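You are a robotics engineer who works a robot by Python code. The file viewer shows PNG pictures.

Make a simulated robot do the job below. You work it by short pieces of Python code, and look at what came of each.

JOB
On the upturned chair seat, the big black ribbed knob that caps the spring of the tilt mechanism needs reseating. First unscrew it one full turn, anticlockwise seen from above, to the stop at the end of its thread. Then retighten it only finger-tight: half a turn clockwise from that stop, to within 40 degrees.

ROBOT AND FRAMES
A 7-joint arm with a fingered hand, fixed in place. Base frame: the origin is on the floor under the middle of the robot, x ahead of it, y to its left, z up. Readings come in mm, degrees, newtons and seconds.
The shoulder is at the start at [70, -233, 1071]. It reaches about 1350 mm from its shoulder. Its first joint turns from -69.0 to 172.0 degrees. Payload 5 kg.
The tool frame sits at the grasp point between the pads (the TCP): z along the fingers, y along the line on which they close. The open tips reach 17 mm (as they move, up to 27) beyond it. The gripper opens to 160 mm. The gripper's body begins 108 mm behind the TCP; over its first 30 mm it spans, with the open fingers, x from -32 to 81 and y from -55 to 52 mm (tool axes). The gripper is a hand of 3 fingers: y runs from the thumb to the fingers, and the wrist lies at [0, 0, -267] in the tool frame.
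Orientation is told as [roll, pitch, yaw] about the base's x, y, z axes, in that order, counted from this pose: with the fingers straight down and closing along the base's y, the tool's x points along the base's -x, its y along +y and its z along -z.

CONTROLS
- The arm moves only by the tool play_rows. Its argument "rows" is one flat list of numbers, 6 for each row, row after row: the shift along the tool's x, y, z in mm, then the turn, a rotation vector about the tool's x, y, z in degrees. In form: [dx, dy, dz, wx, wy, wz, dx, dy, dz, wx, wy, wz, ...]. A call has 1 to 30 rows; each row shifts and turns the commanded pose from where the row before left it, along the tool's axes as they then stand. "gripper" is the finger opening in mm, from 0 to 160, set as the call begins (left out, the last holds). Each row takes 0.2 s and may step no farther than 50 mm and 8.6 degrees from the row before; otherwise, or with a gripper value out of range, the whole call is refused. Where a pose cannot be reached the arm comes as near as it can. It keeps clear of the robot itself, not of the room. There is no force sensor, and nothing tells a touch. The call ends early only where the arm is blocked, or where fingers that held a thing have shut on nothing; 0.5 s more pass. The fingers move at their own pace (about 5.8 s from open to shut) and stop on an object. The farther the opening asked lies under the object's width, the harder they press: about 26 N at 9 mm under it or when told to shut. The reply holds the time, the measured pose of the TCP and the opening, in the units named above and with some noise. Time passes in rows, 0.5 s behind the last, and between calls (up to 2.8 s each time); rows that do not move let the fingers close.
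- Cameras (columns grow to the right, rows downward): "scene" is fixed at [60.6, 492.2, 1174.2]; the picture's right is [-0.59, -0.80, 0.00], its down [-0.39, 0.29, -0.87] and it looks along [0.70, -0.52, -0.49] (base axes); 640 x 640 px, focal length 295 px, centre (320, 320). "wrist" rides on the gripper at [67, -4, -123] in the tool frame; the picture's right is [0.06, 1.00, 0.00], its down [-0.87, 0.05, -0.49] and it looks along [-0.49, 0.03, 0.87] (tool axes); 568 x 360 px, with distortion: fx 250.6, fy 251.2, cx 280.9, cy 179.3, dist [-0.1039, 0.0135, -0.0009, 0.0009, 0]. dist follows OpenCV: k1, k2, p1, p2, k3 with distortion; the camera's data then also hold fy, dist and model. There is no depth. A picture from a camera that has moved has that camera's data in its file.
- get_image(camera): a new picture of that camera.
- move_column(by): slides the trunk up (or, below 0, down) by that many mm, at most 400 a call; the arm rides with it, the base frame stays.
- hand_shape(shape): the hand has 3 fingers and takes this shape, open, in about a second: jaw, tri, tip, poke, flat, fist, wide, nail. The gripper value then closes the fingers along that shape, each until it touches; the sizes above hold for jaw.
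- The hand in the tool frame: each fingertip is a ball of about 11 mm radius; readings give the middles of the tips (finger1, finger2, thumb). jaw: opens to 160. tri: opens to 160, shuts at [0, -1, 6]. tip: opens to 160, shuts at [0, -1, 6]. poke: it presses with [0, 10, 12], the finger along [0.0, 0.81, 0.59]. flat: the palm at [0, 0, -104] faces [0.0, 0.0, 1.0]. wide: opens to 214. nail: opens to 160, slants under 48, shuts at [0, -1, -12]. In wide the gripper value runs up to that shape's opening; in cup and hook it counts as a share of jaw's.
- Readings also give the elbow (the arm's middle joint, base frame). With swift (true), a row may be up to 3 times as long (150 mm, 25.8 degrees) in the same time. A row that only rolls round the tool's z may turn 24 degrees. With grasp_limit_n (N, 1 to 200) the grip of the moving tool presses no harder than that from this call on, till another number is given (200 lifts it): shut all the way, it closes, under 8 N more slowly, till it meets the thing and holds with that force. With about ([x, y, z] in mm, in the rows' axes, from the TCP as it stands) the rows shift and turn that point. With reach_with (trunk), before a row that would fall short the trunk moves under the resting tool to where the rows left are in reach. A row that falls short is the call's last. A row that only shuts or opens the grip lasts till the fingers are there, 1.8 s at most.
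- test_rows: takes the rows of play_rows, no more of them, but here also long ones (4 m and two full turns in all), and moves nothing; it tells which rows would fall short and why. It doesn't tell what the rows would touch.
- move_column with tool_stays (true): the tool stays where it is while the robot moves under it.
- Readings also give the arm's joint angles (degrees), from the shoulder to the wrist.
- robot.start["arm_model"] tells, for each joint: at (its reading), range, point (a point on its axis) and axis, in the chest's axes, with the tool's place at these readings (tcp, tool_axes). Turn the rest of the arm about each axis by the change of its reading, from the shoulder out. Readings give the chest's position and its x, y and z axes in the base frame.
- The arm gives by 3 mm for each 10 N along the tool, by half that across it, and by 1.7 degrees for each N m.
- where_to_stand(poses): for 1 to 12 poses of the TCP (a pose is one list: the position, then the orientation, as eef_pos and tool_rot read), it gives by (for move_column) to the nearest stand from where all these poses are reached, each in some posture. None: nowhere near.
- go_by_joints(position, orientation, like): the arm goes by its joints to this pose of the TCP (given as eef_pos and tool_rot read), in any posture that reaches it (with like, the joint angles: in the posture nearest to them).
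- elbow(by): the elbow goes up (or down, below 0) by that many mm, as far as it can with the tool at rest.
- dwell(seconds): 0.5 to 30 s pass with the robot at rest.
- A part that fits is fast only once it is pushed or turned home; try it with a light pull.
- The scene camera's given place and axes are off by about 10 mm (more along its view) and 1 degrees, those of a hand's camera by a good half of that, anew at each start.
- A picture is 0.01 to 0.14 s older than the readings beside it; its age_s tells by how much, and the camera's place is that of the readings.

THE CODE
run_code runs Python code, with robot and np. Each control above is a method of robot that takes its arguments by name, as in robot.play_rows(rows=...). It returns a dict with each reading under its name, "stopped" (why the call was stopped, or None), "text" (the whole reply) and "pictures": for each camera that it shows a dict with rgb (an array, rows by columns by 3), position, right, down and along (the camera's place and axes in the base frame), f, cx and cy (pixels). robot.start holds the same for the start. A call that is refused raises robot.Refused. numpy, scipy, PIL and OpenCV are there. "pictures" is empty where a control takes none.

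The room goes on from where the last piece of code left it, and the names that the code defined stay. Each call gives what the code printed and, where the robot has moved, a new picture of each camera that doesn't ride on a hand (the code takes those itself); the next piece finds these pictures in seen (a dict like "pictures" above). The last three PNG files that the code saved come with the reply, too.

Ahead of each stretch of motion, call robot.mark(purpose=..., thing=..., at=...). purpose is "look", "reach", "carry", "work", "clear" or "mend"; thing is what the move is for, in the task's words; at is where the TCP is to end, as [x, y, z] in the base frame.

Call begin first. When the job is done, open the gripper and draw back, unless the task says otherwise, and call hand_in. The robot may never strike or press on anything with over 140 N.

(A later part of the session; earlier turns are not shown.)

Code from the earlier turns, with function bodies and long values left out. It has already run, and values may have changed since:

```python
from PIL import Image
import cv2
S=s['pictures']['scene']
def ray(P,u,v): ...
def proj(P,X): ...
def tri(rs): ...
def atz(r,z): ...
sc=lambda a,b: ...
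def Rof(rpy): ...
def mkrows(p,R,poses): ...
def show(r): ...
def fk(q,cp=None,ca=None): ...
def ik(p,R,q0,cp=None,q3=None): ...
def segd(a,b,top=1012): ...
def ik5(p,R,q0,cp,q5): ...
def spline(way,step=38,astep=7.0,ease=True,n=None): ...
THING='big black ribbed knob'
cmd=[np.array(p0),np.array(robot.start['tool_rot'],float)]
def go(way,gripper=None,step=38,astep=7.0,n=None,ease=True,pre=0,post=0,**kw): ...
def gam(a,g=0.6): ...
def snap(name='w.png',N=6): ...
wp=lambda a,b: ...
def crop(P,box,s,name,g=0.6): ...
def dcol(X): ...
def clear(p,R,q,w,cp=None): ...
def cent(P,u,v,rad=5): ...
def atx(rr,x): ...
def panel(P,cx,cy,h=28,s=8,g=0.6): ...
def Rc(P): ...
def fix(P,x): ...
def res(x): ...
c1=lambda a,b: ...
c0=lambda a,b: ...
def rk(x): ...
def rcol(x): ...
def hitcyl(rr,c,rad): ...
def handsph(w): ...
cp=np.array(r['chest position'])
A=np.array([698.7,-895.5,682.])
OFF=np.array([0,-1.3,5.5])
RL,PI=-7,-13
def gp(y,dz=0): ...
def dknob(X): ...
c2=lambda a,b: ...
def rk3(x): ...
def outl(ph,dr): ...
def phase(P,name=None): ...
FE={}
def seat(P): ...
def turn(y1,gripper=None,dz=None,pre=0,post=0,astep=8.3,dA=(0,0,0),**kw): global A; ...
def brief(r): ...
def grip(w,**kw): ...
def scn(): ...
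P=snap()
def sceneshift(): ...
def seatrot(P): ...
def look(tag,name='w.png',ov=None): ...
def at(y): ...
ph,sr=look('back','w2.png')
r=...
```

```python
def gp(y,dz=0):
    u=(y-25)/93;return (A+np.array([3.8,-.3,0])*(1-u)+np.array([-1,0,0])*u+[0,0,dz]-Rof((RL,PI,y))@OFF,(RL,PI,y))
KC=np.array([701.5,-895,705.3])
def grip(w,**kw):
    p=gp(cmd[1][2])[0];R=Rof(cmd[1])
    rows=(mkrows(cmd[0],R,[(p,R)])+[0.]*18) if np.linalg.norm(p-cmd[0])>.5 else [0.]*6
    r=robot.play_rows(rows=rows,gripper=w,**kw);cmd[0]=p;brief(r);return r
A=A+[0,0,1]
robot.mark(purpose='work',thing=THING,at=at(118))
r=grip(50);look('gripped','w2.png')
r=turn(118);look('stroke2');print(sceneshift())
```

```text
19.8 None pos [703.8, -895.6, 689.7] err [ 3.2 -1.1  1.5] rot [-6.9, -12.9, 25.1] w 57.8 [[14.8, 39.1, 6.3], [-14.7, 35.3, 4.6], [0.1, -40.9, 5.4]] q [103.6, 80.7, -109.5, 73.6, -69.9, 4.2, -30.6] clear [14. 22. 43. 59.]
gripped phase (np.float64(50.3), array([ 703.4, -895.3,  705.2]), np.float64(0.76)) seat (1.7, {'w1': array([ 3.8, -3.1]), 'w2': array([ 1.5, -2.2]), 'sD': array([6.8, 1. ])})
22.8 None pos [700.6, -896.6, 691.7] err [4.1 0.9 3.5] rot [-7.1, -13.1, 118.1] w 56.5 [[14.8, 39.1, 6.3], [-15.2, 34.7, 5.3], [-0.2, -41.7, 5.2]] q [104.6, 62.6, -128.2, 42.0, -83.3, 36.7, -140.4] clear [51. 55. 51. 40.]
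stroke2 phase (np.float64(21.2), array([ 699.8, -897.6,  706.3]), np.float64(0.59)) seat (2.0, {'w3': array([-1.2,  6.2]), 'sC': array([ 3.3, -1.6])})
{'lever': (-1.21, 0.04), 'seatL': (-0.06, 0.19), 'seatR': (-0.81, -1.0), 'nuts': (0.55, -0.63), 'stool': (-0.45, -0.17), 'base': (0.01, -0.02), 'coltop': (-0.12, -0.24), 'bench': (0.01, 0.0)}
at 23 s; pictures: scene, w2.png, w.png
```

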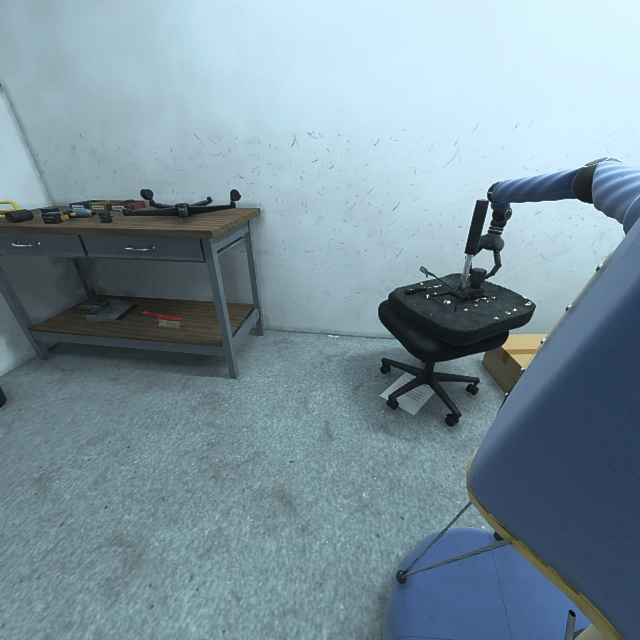

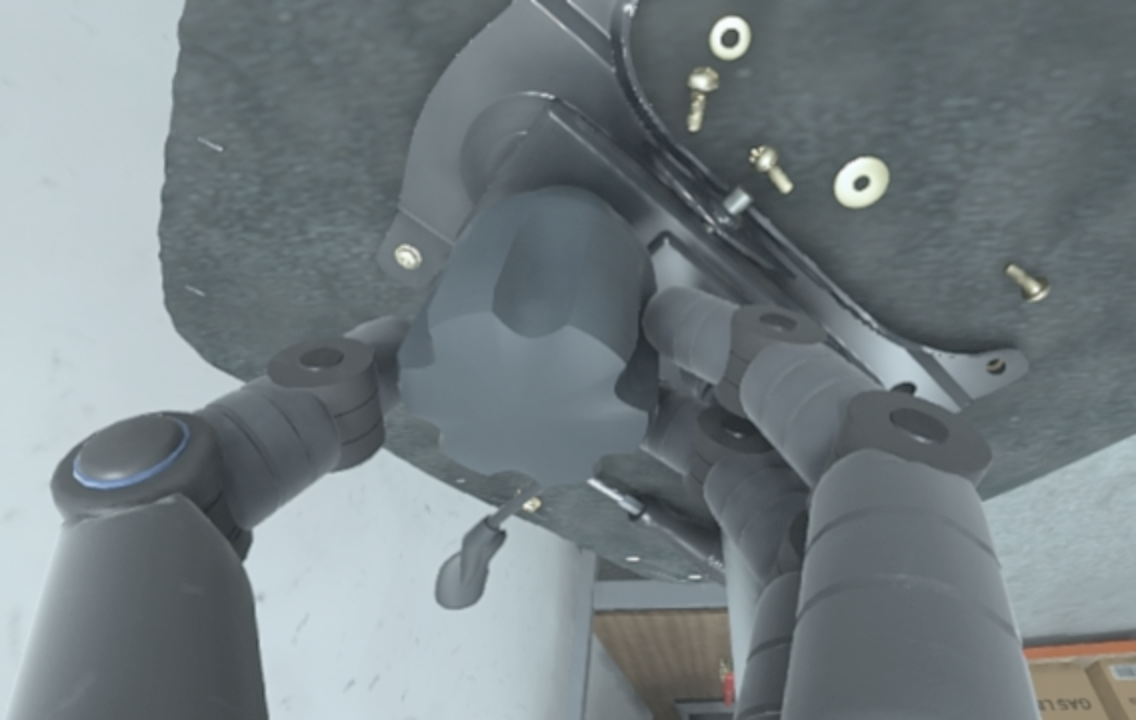

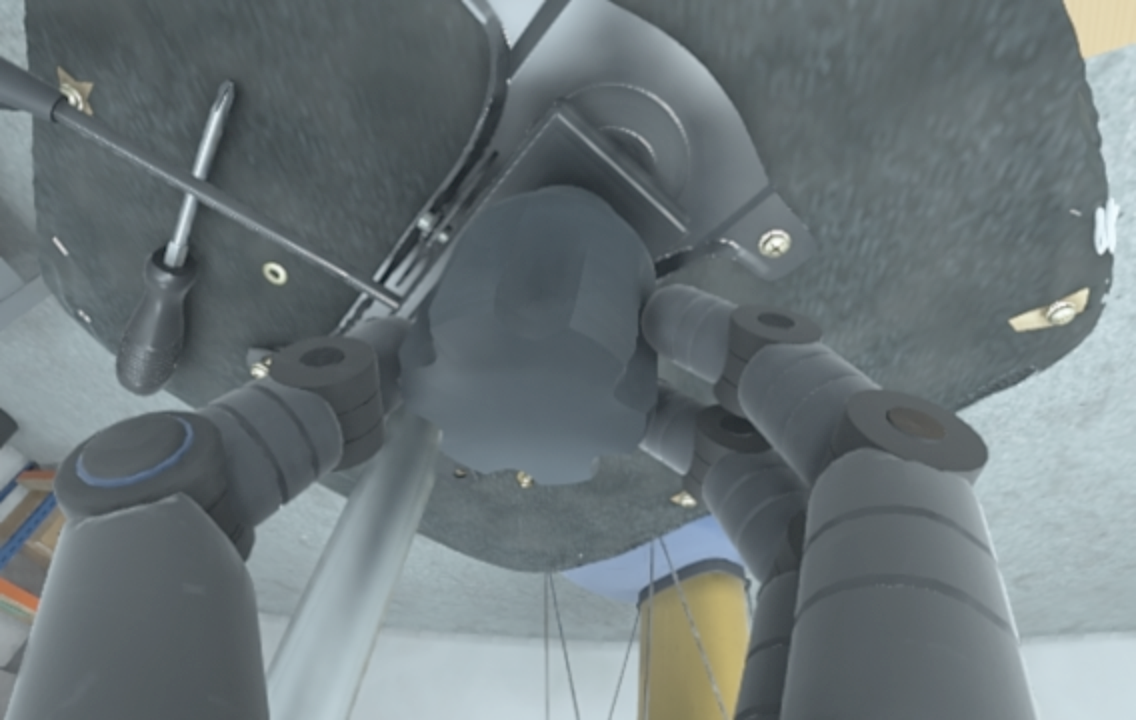

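```python
def gp(y,dz=0):
    u=(y-25)/93;return (A+np.array([2.6,-.3,0])*(1-u)+np.array([-1,0,0])*u+[0,0,dz]-Rof((RL,PI,y))@OFF,(RL,PI,y))
robot.mark(purpose='reach',thing=THING,at=at(25))
r=turn(25,gripper=82,pre=3)
ph,sr=look('back','w2.png')
gc=np.array(r['eef_pos'])+Rof(r['tool_rot'])@OFF;print('off',ph[1]-gc)
if np.linalg.norm((ph[1]-gc)[:2])<4:
    robot.mark(purpose='work',thing=THING,at=at(121))
    r=grip(50);look('gripped','w2.png')
    r=turn(121);look('stroke3');print(sceneshift())
```

```text
27.3 None pos [700.5, -895.5, 688.9] err [ 1.1 -1.   0.7] rot [-7.0, -13.0, 25.0] w 81.6 [[14.9, 51.1, 6.2], [-15.2, 50.6, 5.7], [-1.1, -53.1, 5.1]] q [103.2, 81.0, -108.8, 73.8, -70.0, 4.0, -30.6] clear [15. 24. 45. 62.]
back phase (np.float64(22.7), array([ 701.8, -894.8,  704.7]), np.float64(0.79)) seat (2.3, {'w1': array([ 2.4, -3.7]), 'w2': array([-0.4, -3.3]), 'w3': array([-4.8,  3.1]), 'sD': array([5.4, 1.5])})
off [-0.6  1.9 20.9]
28.4 None pos [702.1, -896.2, 689.9] err [ 2.7 -1.7  1.7] rot [-7.0, -13.1, 25.0] w 58.2 [[15.2, 39.4, 6.5], [-15.2, 36.1, 5.6], [-0.6, -41.1, 3.9]] q [103.1, 80.8, -108.8, 73.5, -70.0, 4.2, -30.7] clear [16. 24. 45. 61.]
gripped phase (np.float64(22.7), array([ 702.9, -895.3,  704.6]), np.float64(0.8)) seat (2.0, {'w1': array([ 3.2, -3.8]), 'w2': array([ 0.4, -3.2]), 'sD': array([5.8, 1.3])})
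31.6 None pos [699.9, -896.2, 688.9] err [3.4 1.3 0.7] rot [-7.0, -13.2, 120.8] w 57.5 [[15.5, 38.0, 6.0], [-14.3, 35.7, 5.7], [-0.3, -42.2, 4.7]] q [105.1, 61.2, -132.1, 41.2, -82.5, 39.6, -143.0] clear [48. 54. 47. 33.]
stroke3 phase (np.float64(57.3), array([ 701. , -897.1,  704.8]), np.float64(0.72)) seat (2.0, {'w3': array([0. , 4.5]), 'sC': array([ 5.4, -2.6])})
{'lever': (-1.12, 0.04), 'seatL': (-0.05, 0.19), 'seatR': (-0.7, -1.0), 'nuts': (0.59, -0.56), 'stool': (-0.47, -0.17), 'base': (0.02, -0.02), 'coltop': (-0.12, -0.26), 'bench': (0.01, 0.0)}
at 32 s; pictures: scene, w2.png, w.png
```

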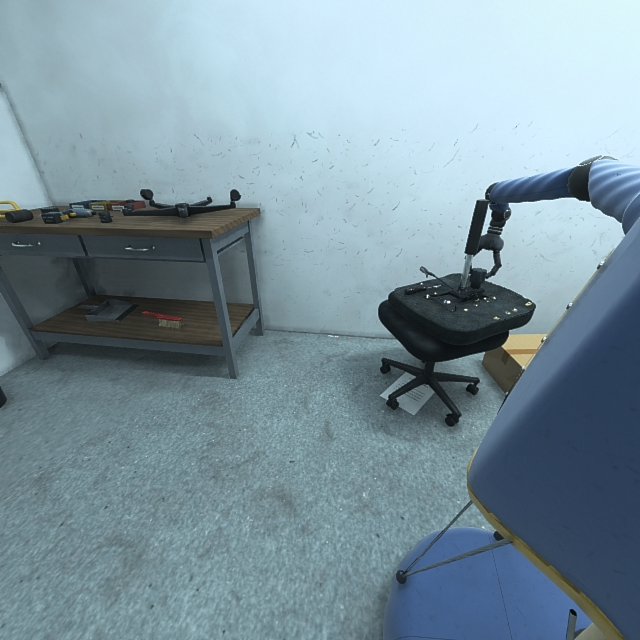

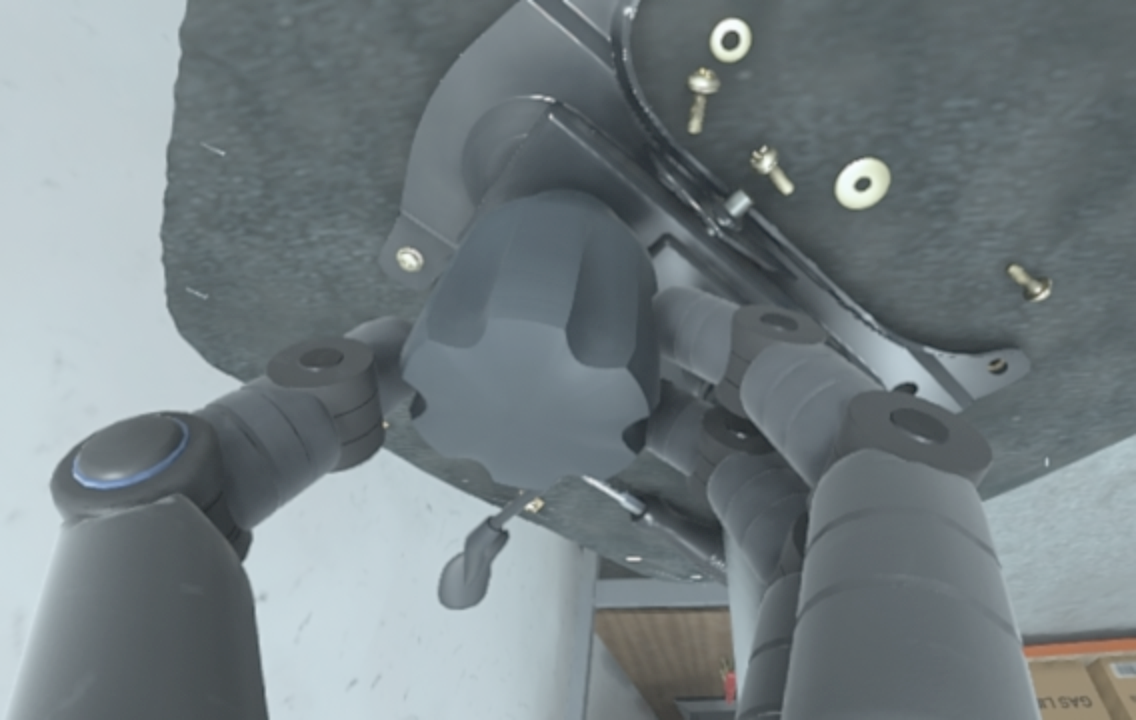

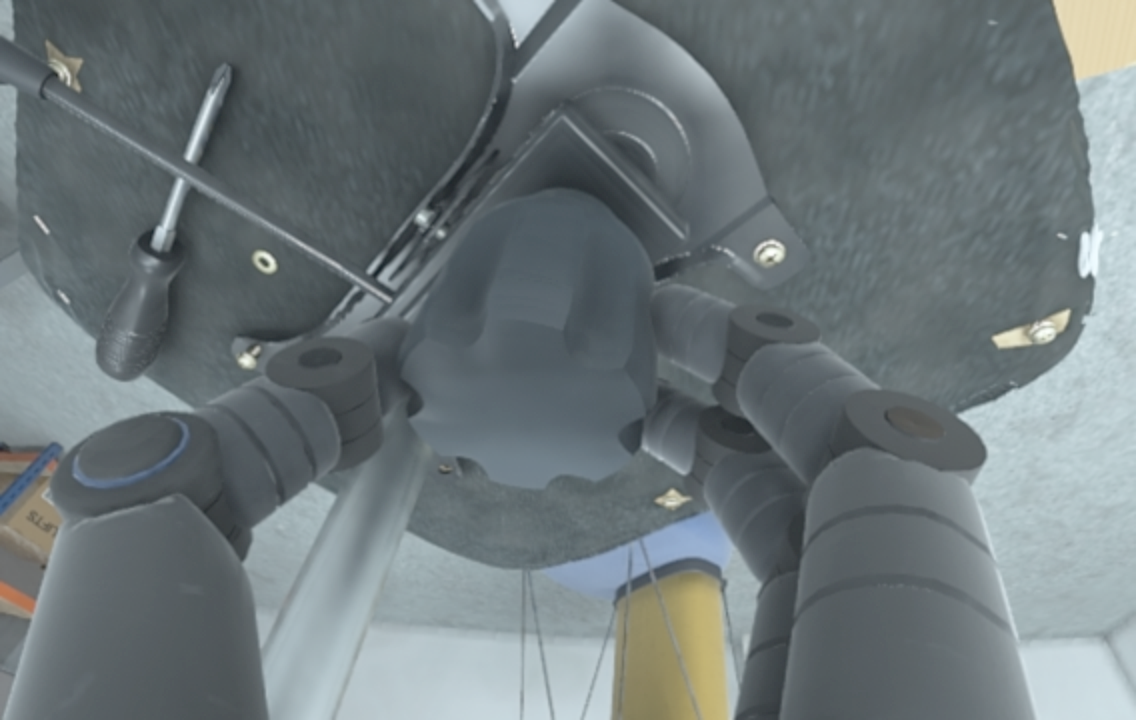

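```python
robot.mark(purpose='reach',thing=THING,at=at(25))
r=turn(25,gripper=82,pre=3)
ph,sr=look('back','w2.png')
gc=np.array(r['eef_pos'])+Rof(r['tool_rot'])@OFF;print('off',ph[1]-gc)
if np.linalg.norm((ph[1]-gc)[:2])<4:
    robot.mark(purpose='work',thing=THING,at=at(118))
    r=grip(50,grasp_limit_n=13);look('gripped','w2.png')
    r=turn(118,astep=7);look('stroke4',ov='w3.png');print(sceneshift())
```

```text
36.0 None pos [699.7, -896.2, 691.9] err [ 0.3 -1.7  3.7] rot [-7.1, -13.0, 24.8] w 82.1 [[15.0, 50.8, 6.0], [-14.7, 52.3, 6.5], [-0.2, -52.8, 5.1]] q [104.4, 81.0, -110.2, 74.0, -69.7, 4.2, -30.3] clear [16. 25. 46. 62.]
back phase (np.float64(57.3), array([ 702.3, -896. ,  706.2]), np.float64(0.75)) seat (2.0, {'w1': array([ 2.4, -4.2]), 'w2': array([-0.1, -3.2]), 'sD': array([6.2, 0.4])})
off [ 0.6  1.5 19.5]
37.2 None pos [700.2, -896.0, 691.0] err [ 0.8 -1.5  2.8] rot [-7.1, -13.1, 25.0] w 58.7 [[14.8, 38.9, 5.4], [-15.6, 38.7, 5.9], [-0.4, -42.0, 5.1]] q [104.4, 81.0, -110.3, 73.9, -69.7, 4.2, -30.5] clear [17. 25. 46. 63.]
gripped phase (np.float64(57.3), array([ 703.5, -895.2,  705.1]), np.float64(0.74)) seat (1.8, {'w1': array([ 3.2, -3.4]), 'w2': array([ 0.7, -2.7]), 'sD': array([6. , 1.3])})
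40.7 None pos [701.1, -898.1, 690.9] err [ 4.6 -0.6  2.7] rot [-7.0, -13.2, 117.1] w 57.7 [[14.8, 38.9, 5.4], [-14.6, 36.7, 6.2], [-0.4, -42.0, 5.1]] q [104.5, 62.4, -128.4, 41.6, -83.2, 37.2, -139.7] clear [53. 56. 52. 40.]
stroke4 phase (np.float64(20.2), array([ 700. , -895.9,  705.7]), np.float64(0.62)) seat (1.9, {'w3': array([-0.1,  6.2]), 'sC': array([ 4. , -1.2])})
{'lever': (-1.07, 0.03), 'seatL': (-0.03, 0.16), 'seatR': (-0.7, -0.94), 'nuts': (0.69, -0.5), 'stool': (-0.46, -0.18), 'base': (0.01, -0.02), 'coltop': (-0.1, -0.22), 'bench': (0.01, 0.0)}
at 41 s; pictures: scene, w2.png, w.png, w3.png
```

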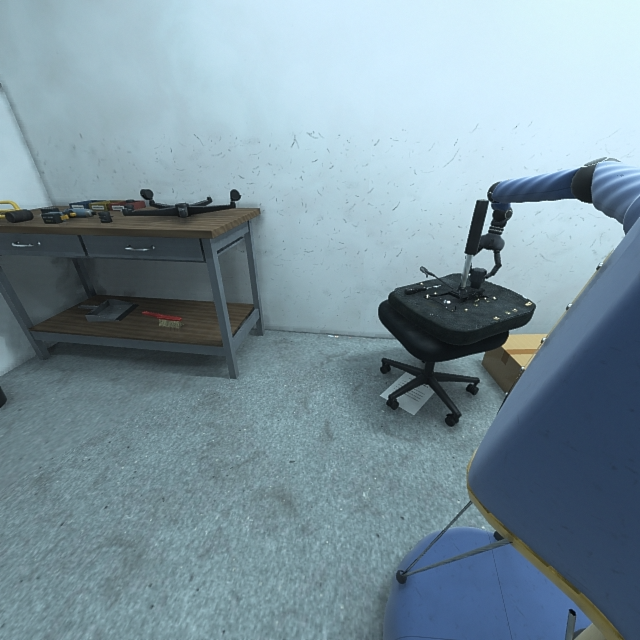

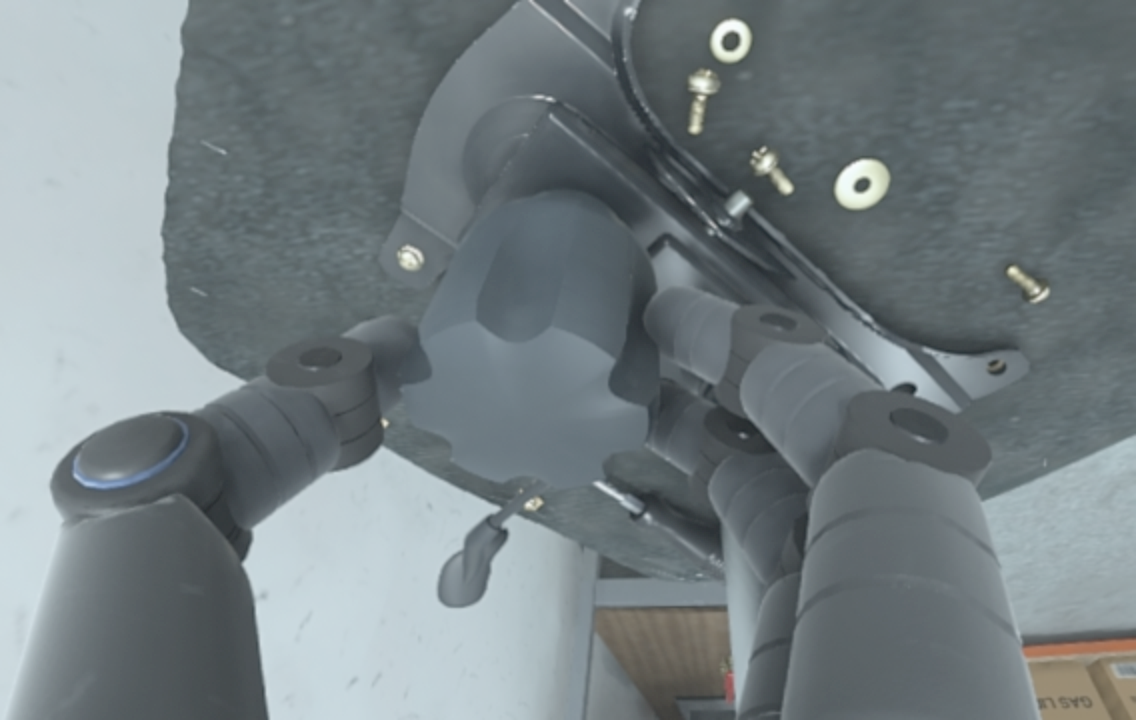

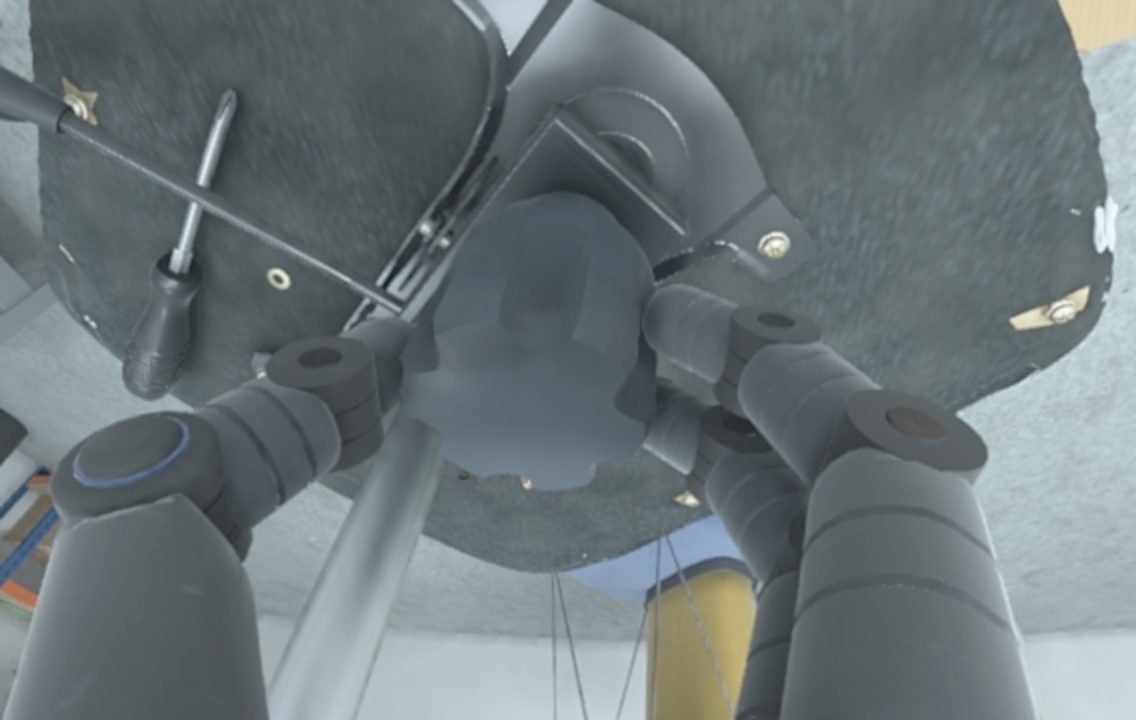

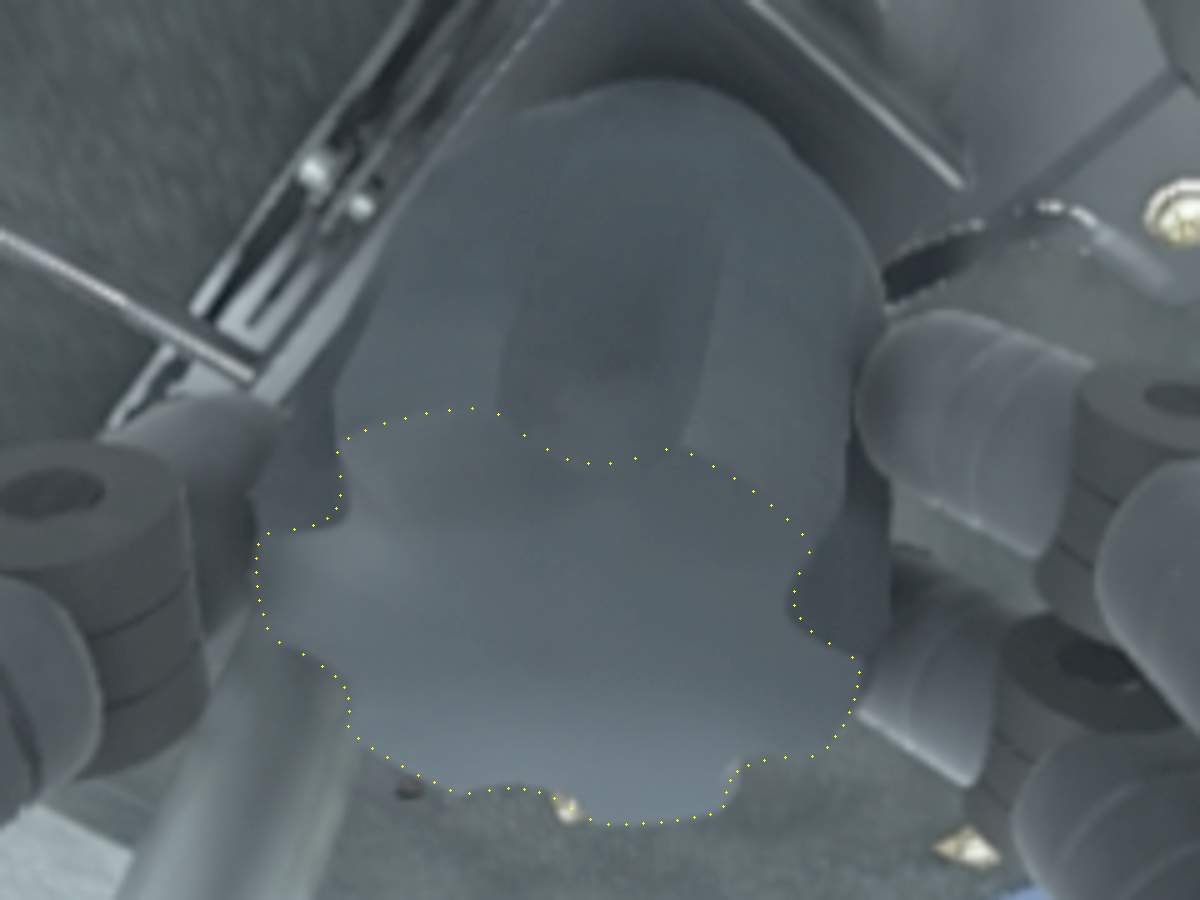

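```python
robot.mark(purpose='work',thing=THING,at=at(26))
r=turn(26,gripper=50,grasp_limit_n=22)
look('cw1');print(sceneshift())
```

```text
43.7 None pos [700.1, -896.5, 691.1] err [ 0.8 -1.9  2.9] rot [-7.1, -12.9, 26.0] w 57.6 [[14.8, 38.9, 5.4], [-14.6, 36.7, 6.2], [0.2, -40.9, 4.3]] q [105.3, 81.0, -111.4, 73.9, -69.7, 4.6, -31.4] clear [19. 26. 47. 63.]
cw1 phase (np.float64(50.0), array([ 700.8, -895.2,  706.3]), np.float64(0.74)) seat (1.4, {'w1': array([ 1.8, -2.4]), 'w2': array([-0.1, -1.7]), 'sD': array([4.4, 0.8])})
{'lever': (-0.93, 0.02), 'seatL': (-0.03, 0.16), 'seatR': (-0.63, -0.75), 'nuts': (0.68, -0.51), 'stool': (-0.36, -0.16), 'base': (0.02, -0.02), 'coltop': (-0.07, -0.2), 'bench': (0.01, 0.01)}
at 44 s; pictures: scene, w.png
```

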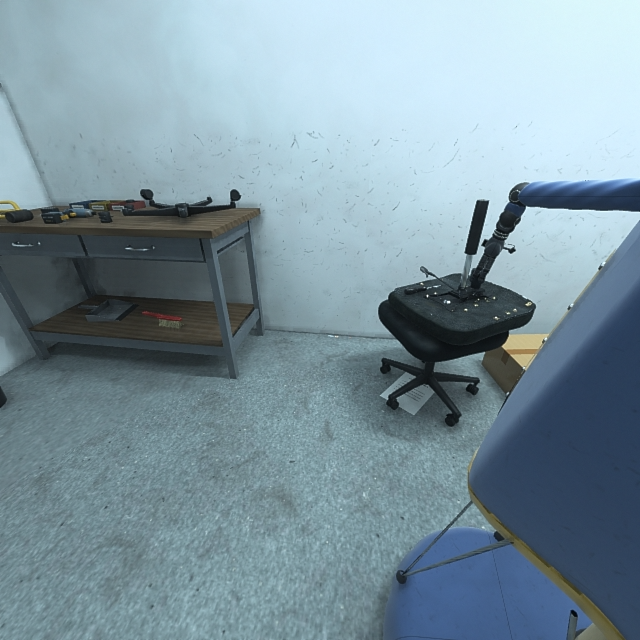

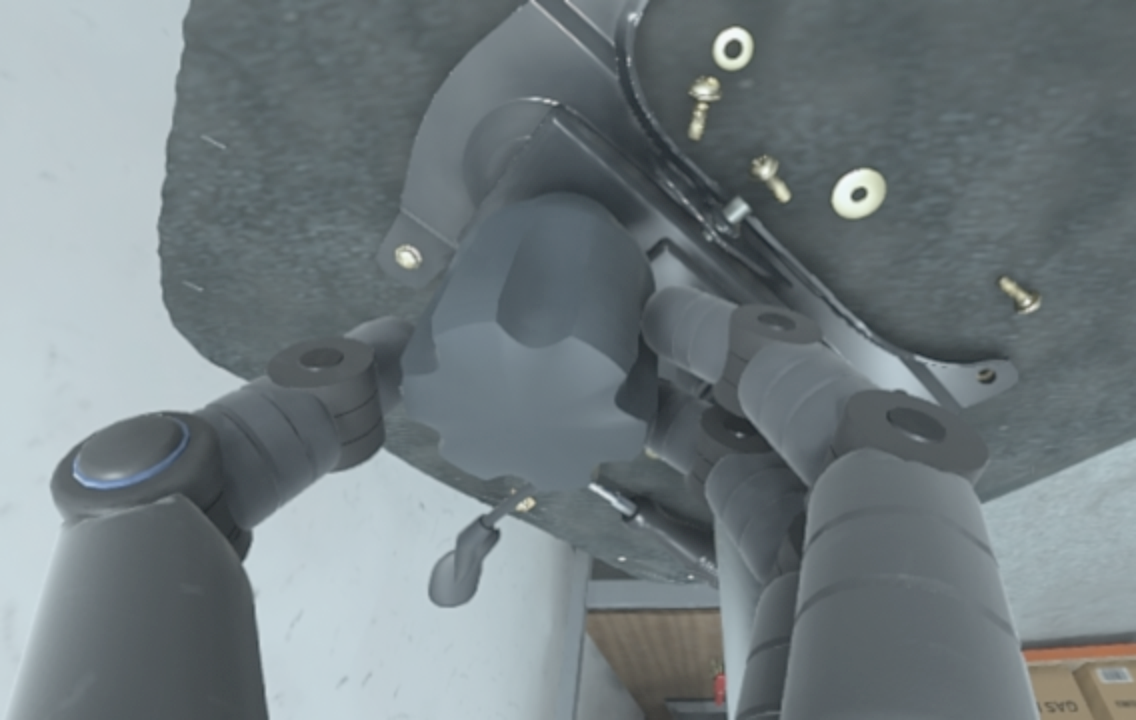

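```python
robot.mark(purpose='reach',thing=THING,at=at(117))
r=turn(117,gripper=82,pre=3)
ph,sr=look('back','w2.png')
gc=np.array(r['eef_pos'])+Rof(r['tool_rot'])@OFF;print('off',ph[1]-gc)
if np.linalg.norm((ph[1]-gc)[:2])<5:
    robot.mark(purpose='work',thing=THING,at=at(26))
    r=grip(50);look('gripped','w2.png')
    r=turn(26);look('cw2',ov='w3.png');print(sceneshift())
```

```text
48.0 None pos [698.8, -898.4, 691.6] err [ 2.3 -0.9  3.4] rot [-7.0, -12.9, 117.0] w 80.6 [[15.6, 51.7, 6.0], [-14.8, 50.7, 6.2], [-0.7, -53.6, 4.2]] q [104.9, 63.0, -128.4, 42.7, -82.7, 36.3, -138.8] clear [52. 56. 52. 43.]
back phase (np.float64(50.1), array([ 700.1, -895.8,  704.7]), np.float64(0.71)) seat (1.7, {'w1': array([10.5,  0.6]), 'w3': array([0.1, 5.8]), 'sC': array([ 4.3, -0.3])})
off [ 0.   0.6 18.3]
49.3 None pos [698.6, -897.5, 690.5] err [ 2.1 -0.   2.3] rot [-7.0, -12.9, 117.0] w 58.3 [[15.5, 39.2, 6.3], [-15.4, 36.9, 5.0], [0.0, -41.8, 4.3]] q [104.9, 62.9, -128.3, 42.8, -82.7, 36.3, -138.6] clear [52. 56. 50. 40.]
gripped phase (np.float64(49.9), array([ 699.6, -897. ,  705.5]), np.float64(0.71)) seat (1.5, {'w3': array([-0.1,  4.6]), 'sC': array([ 3.2, -1.3])})
52.1 None pos [699.1, -896.6, 690.2] err [-0.2 -2.   2. ] rot [-7.0, -12.9, 26.0] w 58.2 [[15.5, 39.2, 6.3], [-15.4, 36.9, 5.0], [-0.6, -41.1, 3.6]] q [102.0, 81.1, -107.4, 73.7, -70.4, 4.0, -31.9] clear [19. 27. 48. 62.]
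cw2 phase (np.float64(19.2), array([ 702.2, -895.2,  703.7]), np.float64(0.82)) seat (1.3, {'w1': array([ 2.7, -2.8]), 'w2': array([ 0.9, -2.9]), 'sD': array([3.8, 0.8])})
{'lever': (-0.8, 0.02), 'seatL': (0.01, 0.13), 'seatR': (-0.48, -0.77), 'nuts': (0.46, -0.51), 'stool': (-0.32, -0.14), 'base': (0.02, -0.02), 'coltop': (-0.07, -0.19), 'bench': (0.01, 0.01)}
at 52 s; pictures: scene, w2.png, w.png, w3.png
```

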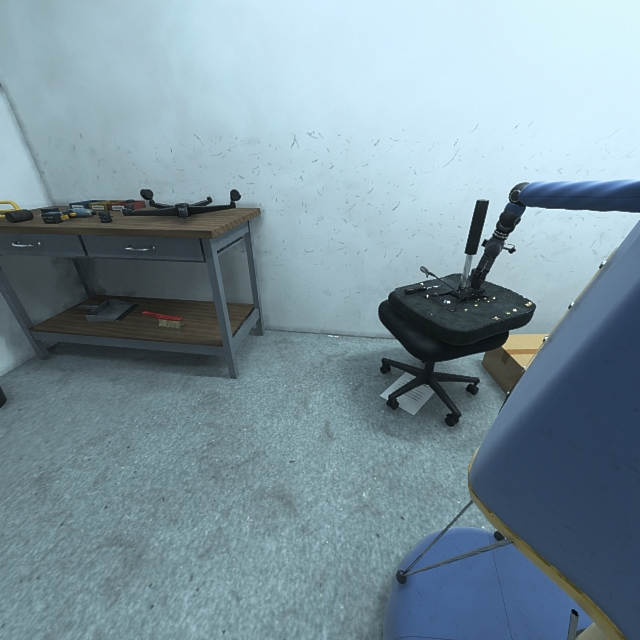

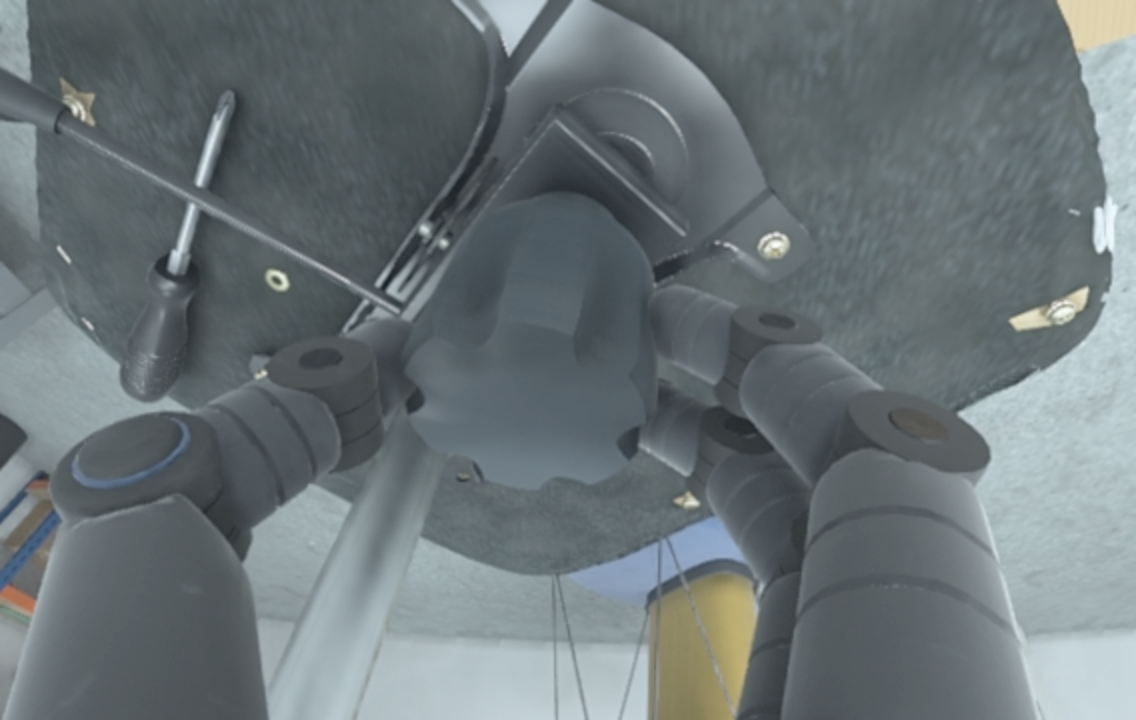

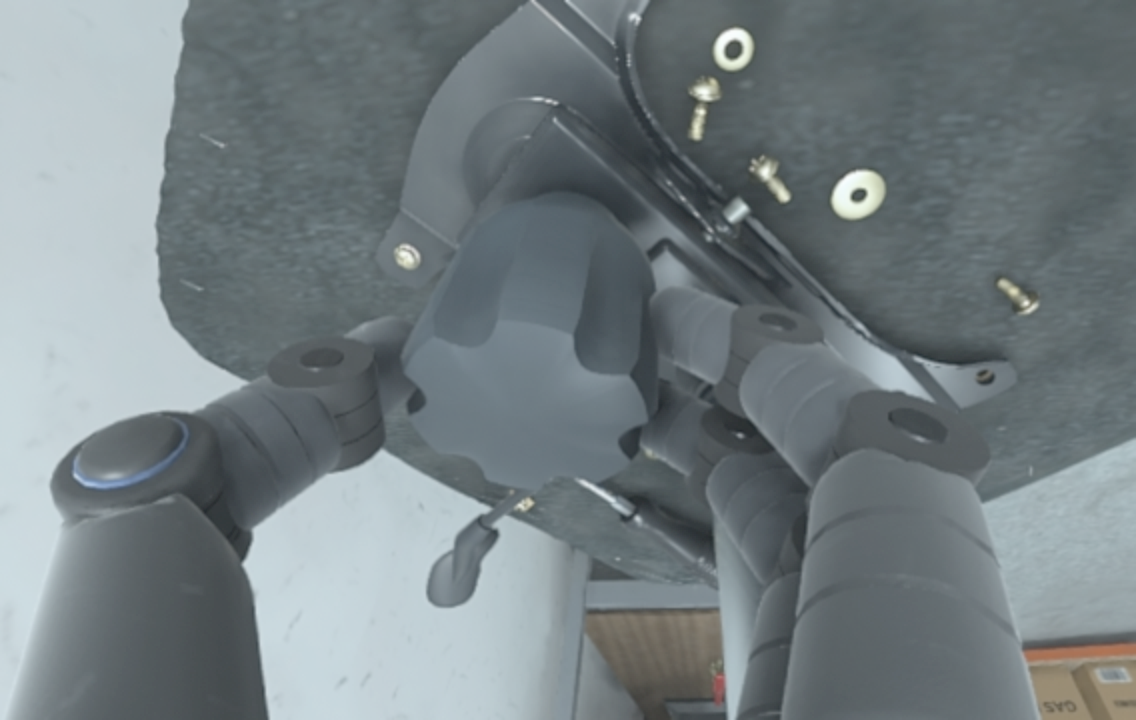

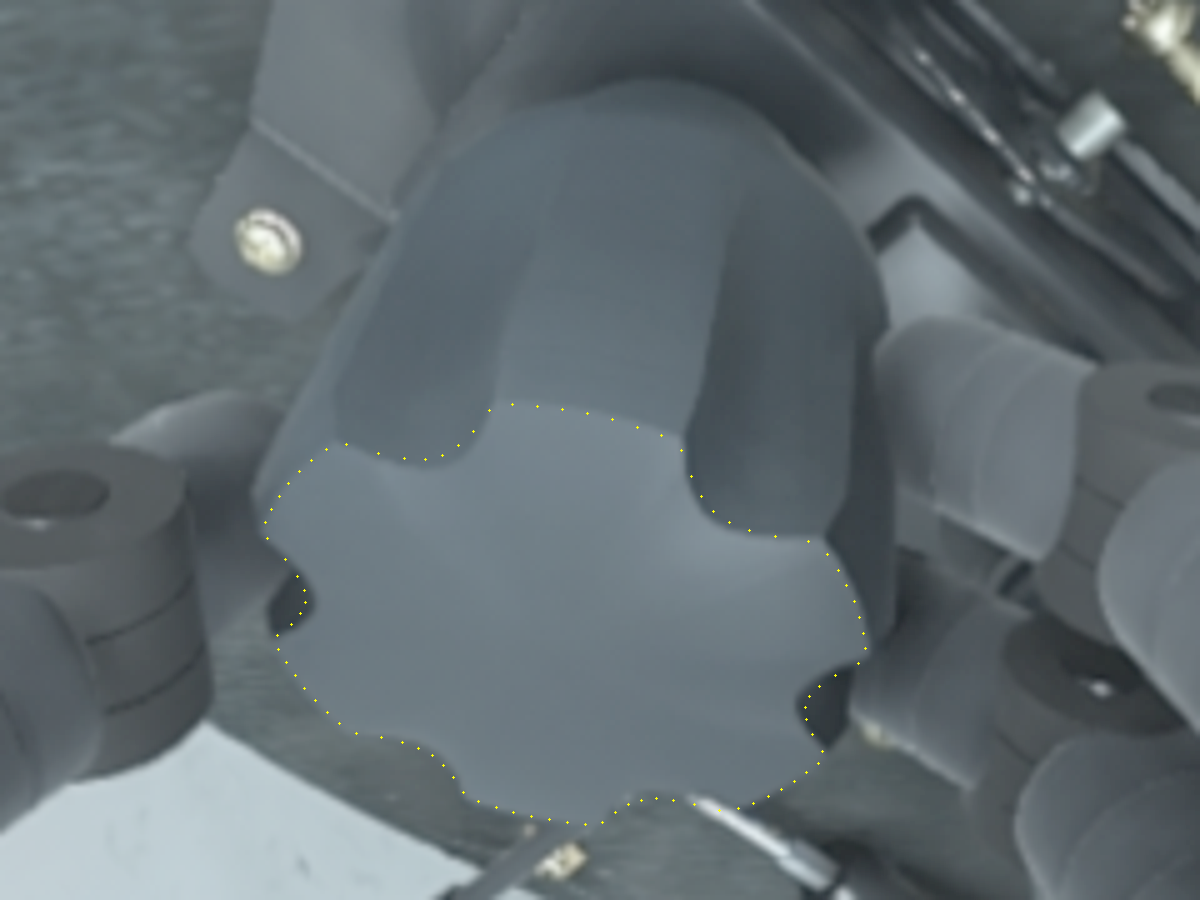

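```python
way=[((668,-907,726),(-6,-14,25)),((575,-935,800),(-3,-19,20))]
q=np.array(r['joint angles']);mins=[]
for p,R in spline([tuple(cmd)]+way,n=8):
    q,e=ik(p,R,q,cp);F,_=handsph(82);c=clear(p,R,q,100,cp);dk=(dknob(F[:,:3]@R.T+p-[2.6,0,0])-F[:,3]).min();mins.append([c.min(),dk,e])
print(np.array(mins))
if np.min(mins,0)[0]>10 and np.min(mins,0)[1]>3:
    robot.mark(purpose='clear',thing=THING,at=[575,-935,800])
    r=go(way,gripper=110,n=8,pre=4)
    look('end');print(sceneshift())
```

```text
[[ 22.3   6.2   0. ]
 [ 37.7  10.1   0. ]
 [ 49.8  22.9   0. ]
 [ 64.3  42.1   0. ]
 [ 80.3  63.4   0. ]
 [ 97.4  85.6   0. ]
 [115.4 108.5   0. ]
 [124.8 120.2   0. ]]
clock: 57.1
eef_pos: [574.6, -933.3, 802.0]
tool_rot: [-3.3, -18.9, 19.9]
grip_width: 108.1
shape: jaw
fingertips: [[15.7, 64.1, 6.7], [-14.7, 65.4, 6.3], [0.2, -67.3, 4.9]]
joint angles: [104.9, 94.3, -92.3, 79.8, -84.4, 4.2, -33.4]
elbow: [64.6, -797.0, 1064.5]
joints allow a turn about the tool's z of: [200.0, -130.0]
trunk travel left (down, up): [-456.0, 484.0]
chest position: [2.3, -7.6, 1066.8]
chest axes: [[1.0, 0.0, -0.0019], [0.0, 1.0, 0.0072], [0.0019, -0.0072, 1.0]]
end phase (np.float64(19.3), array([ 701.6, -899.2,  706.9]), np.float64(0.76)) seat (0.8, {'w2': array([ 2.5, -5. ]), 'sD': array([ 3.3, -2.9]), 'sC': array([ 5.5, -5.7])})
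{'lever': (-0.79, -0.0), 'seatL': (0.01, 0.12), 'seatR': (-0.52, -0.78), 'nuts': (0.45, -0.44), 'stool': (-0.32, -0.14), 'base': (0.02, -0.02), 'coltop': (-0.06, -0.2), 'bench': (0.01, -0.0)}
at 57 s; pictures: scene, w.png
```

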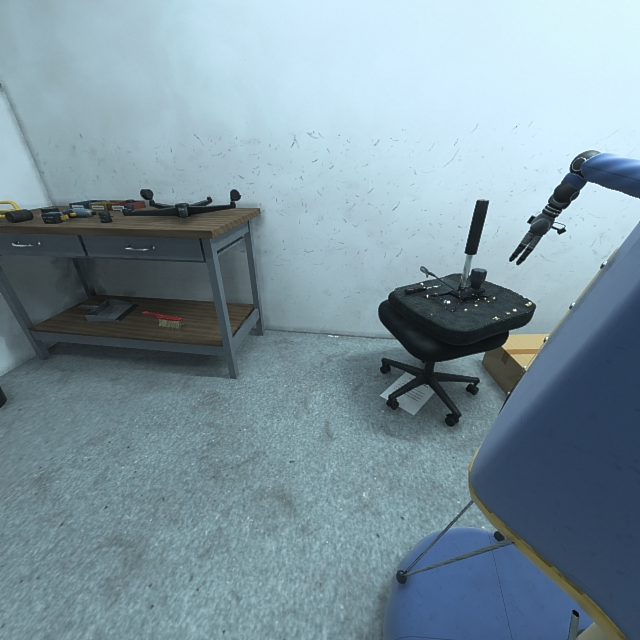

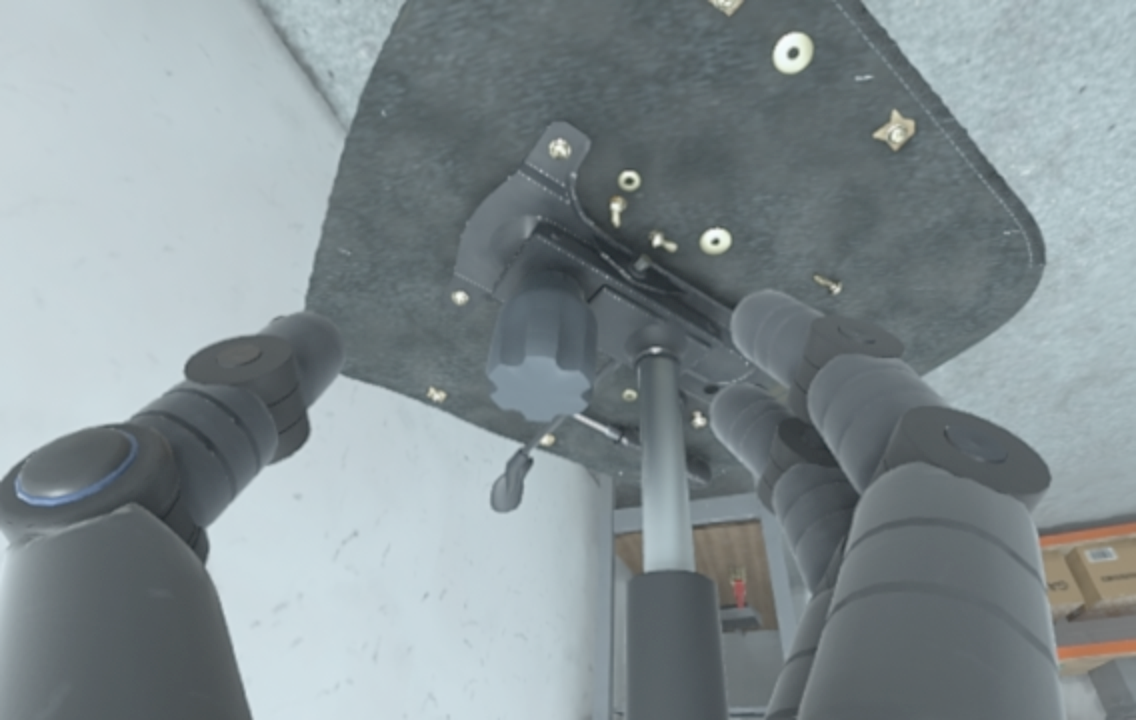

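Request:
hand_in()

```text
Handed in.
```

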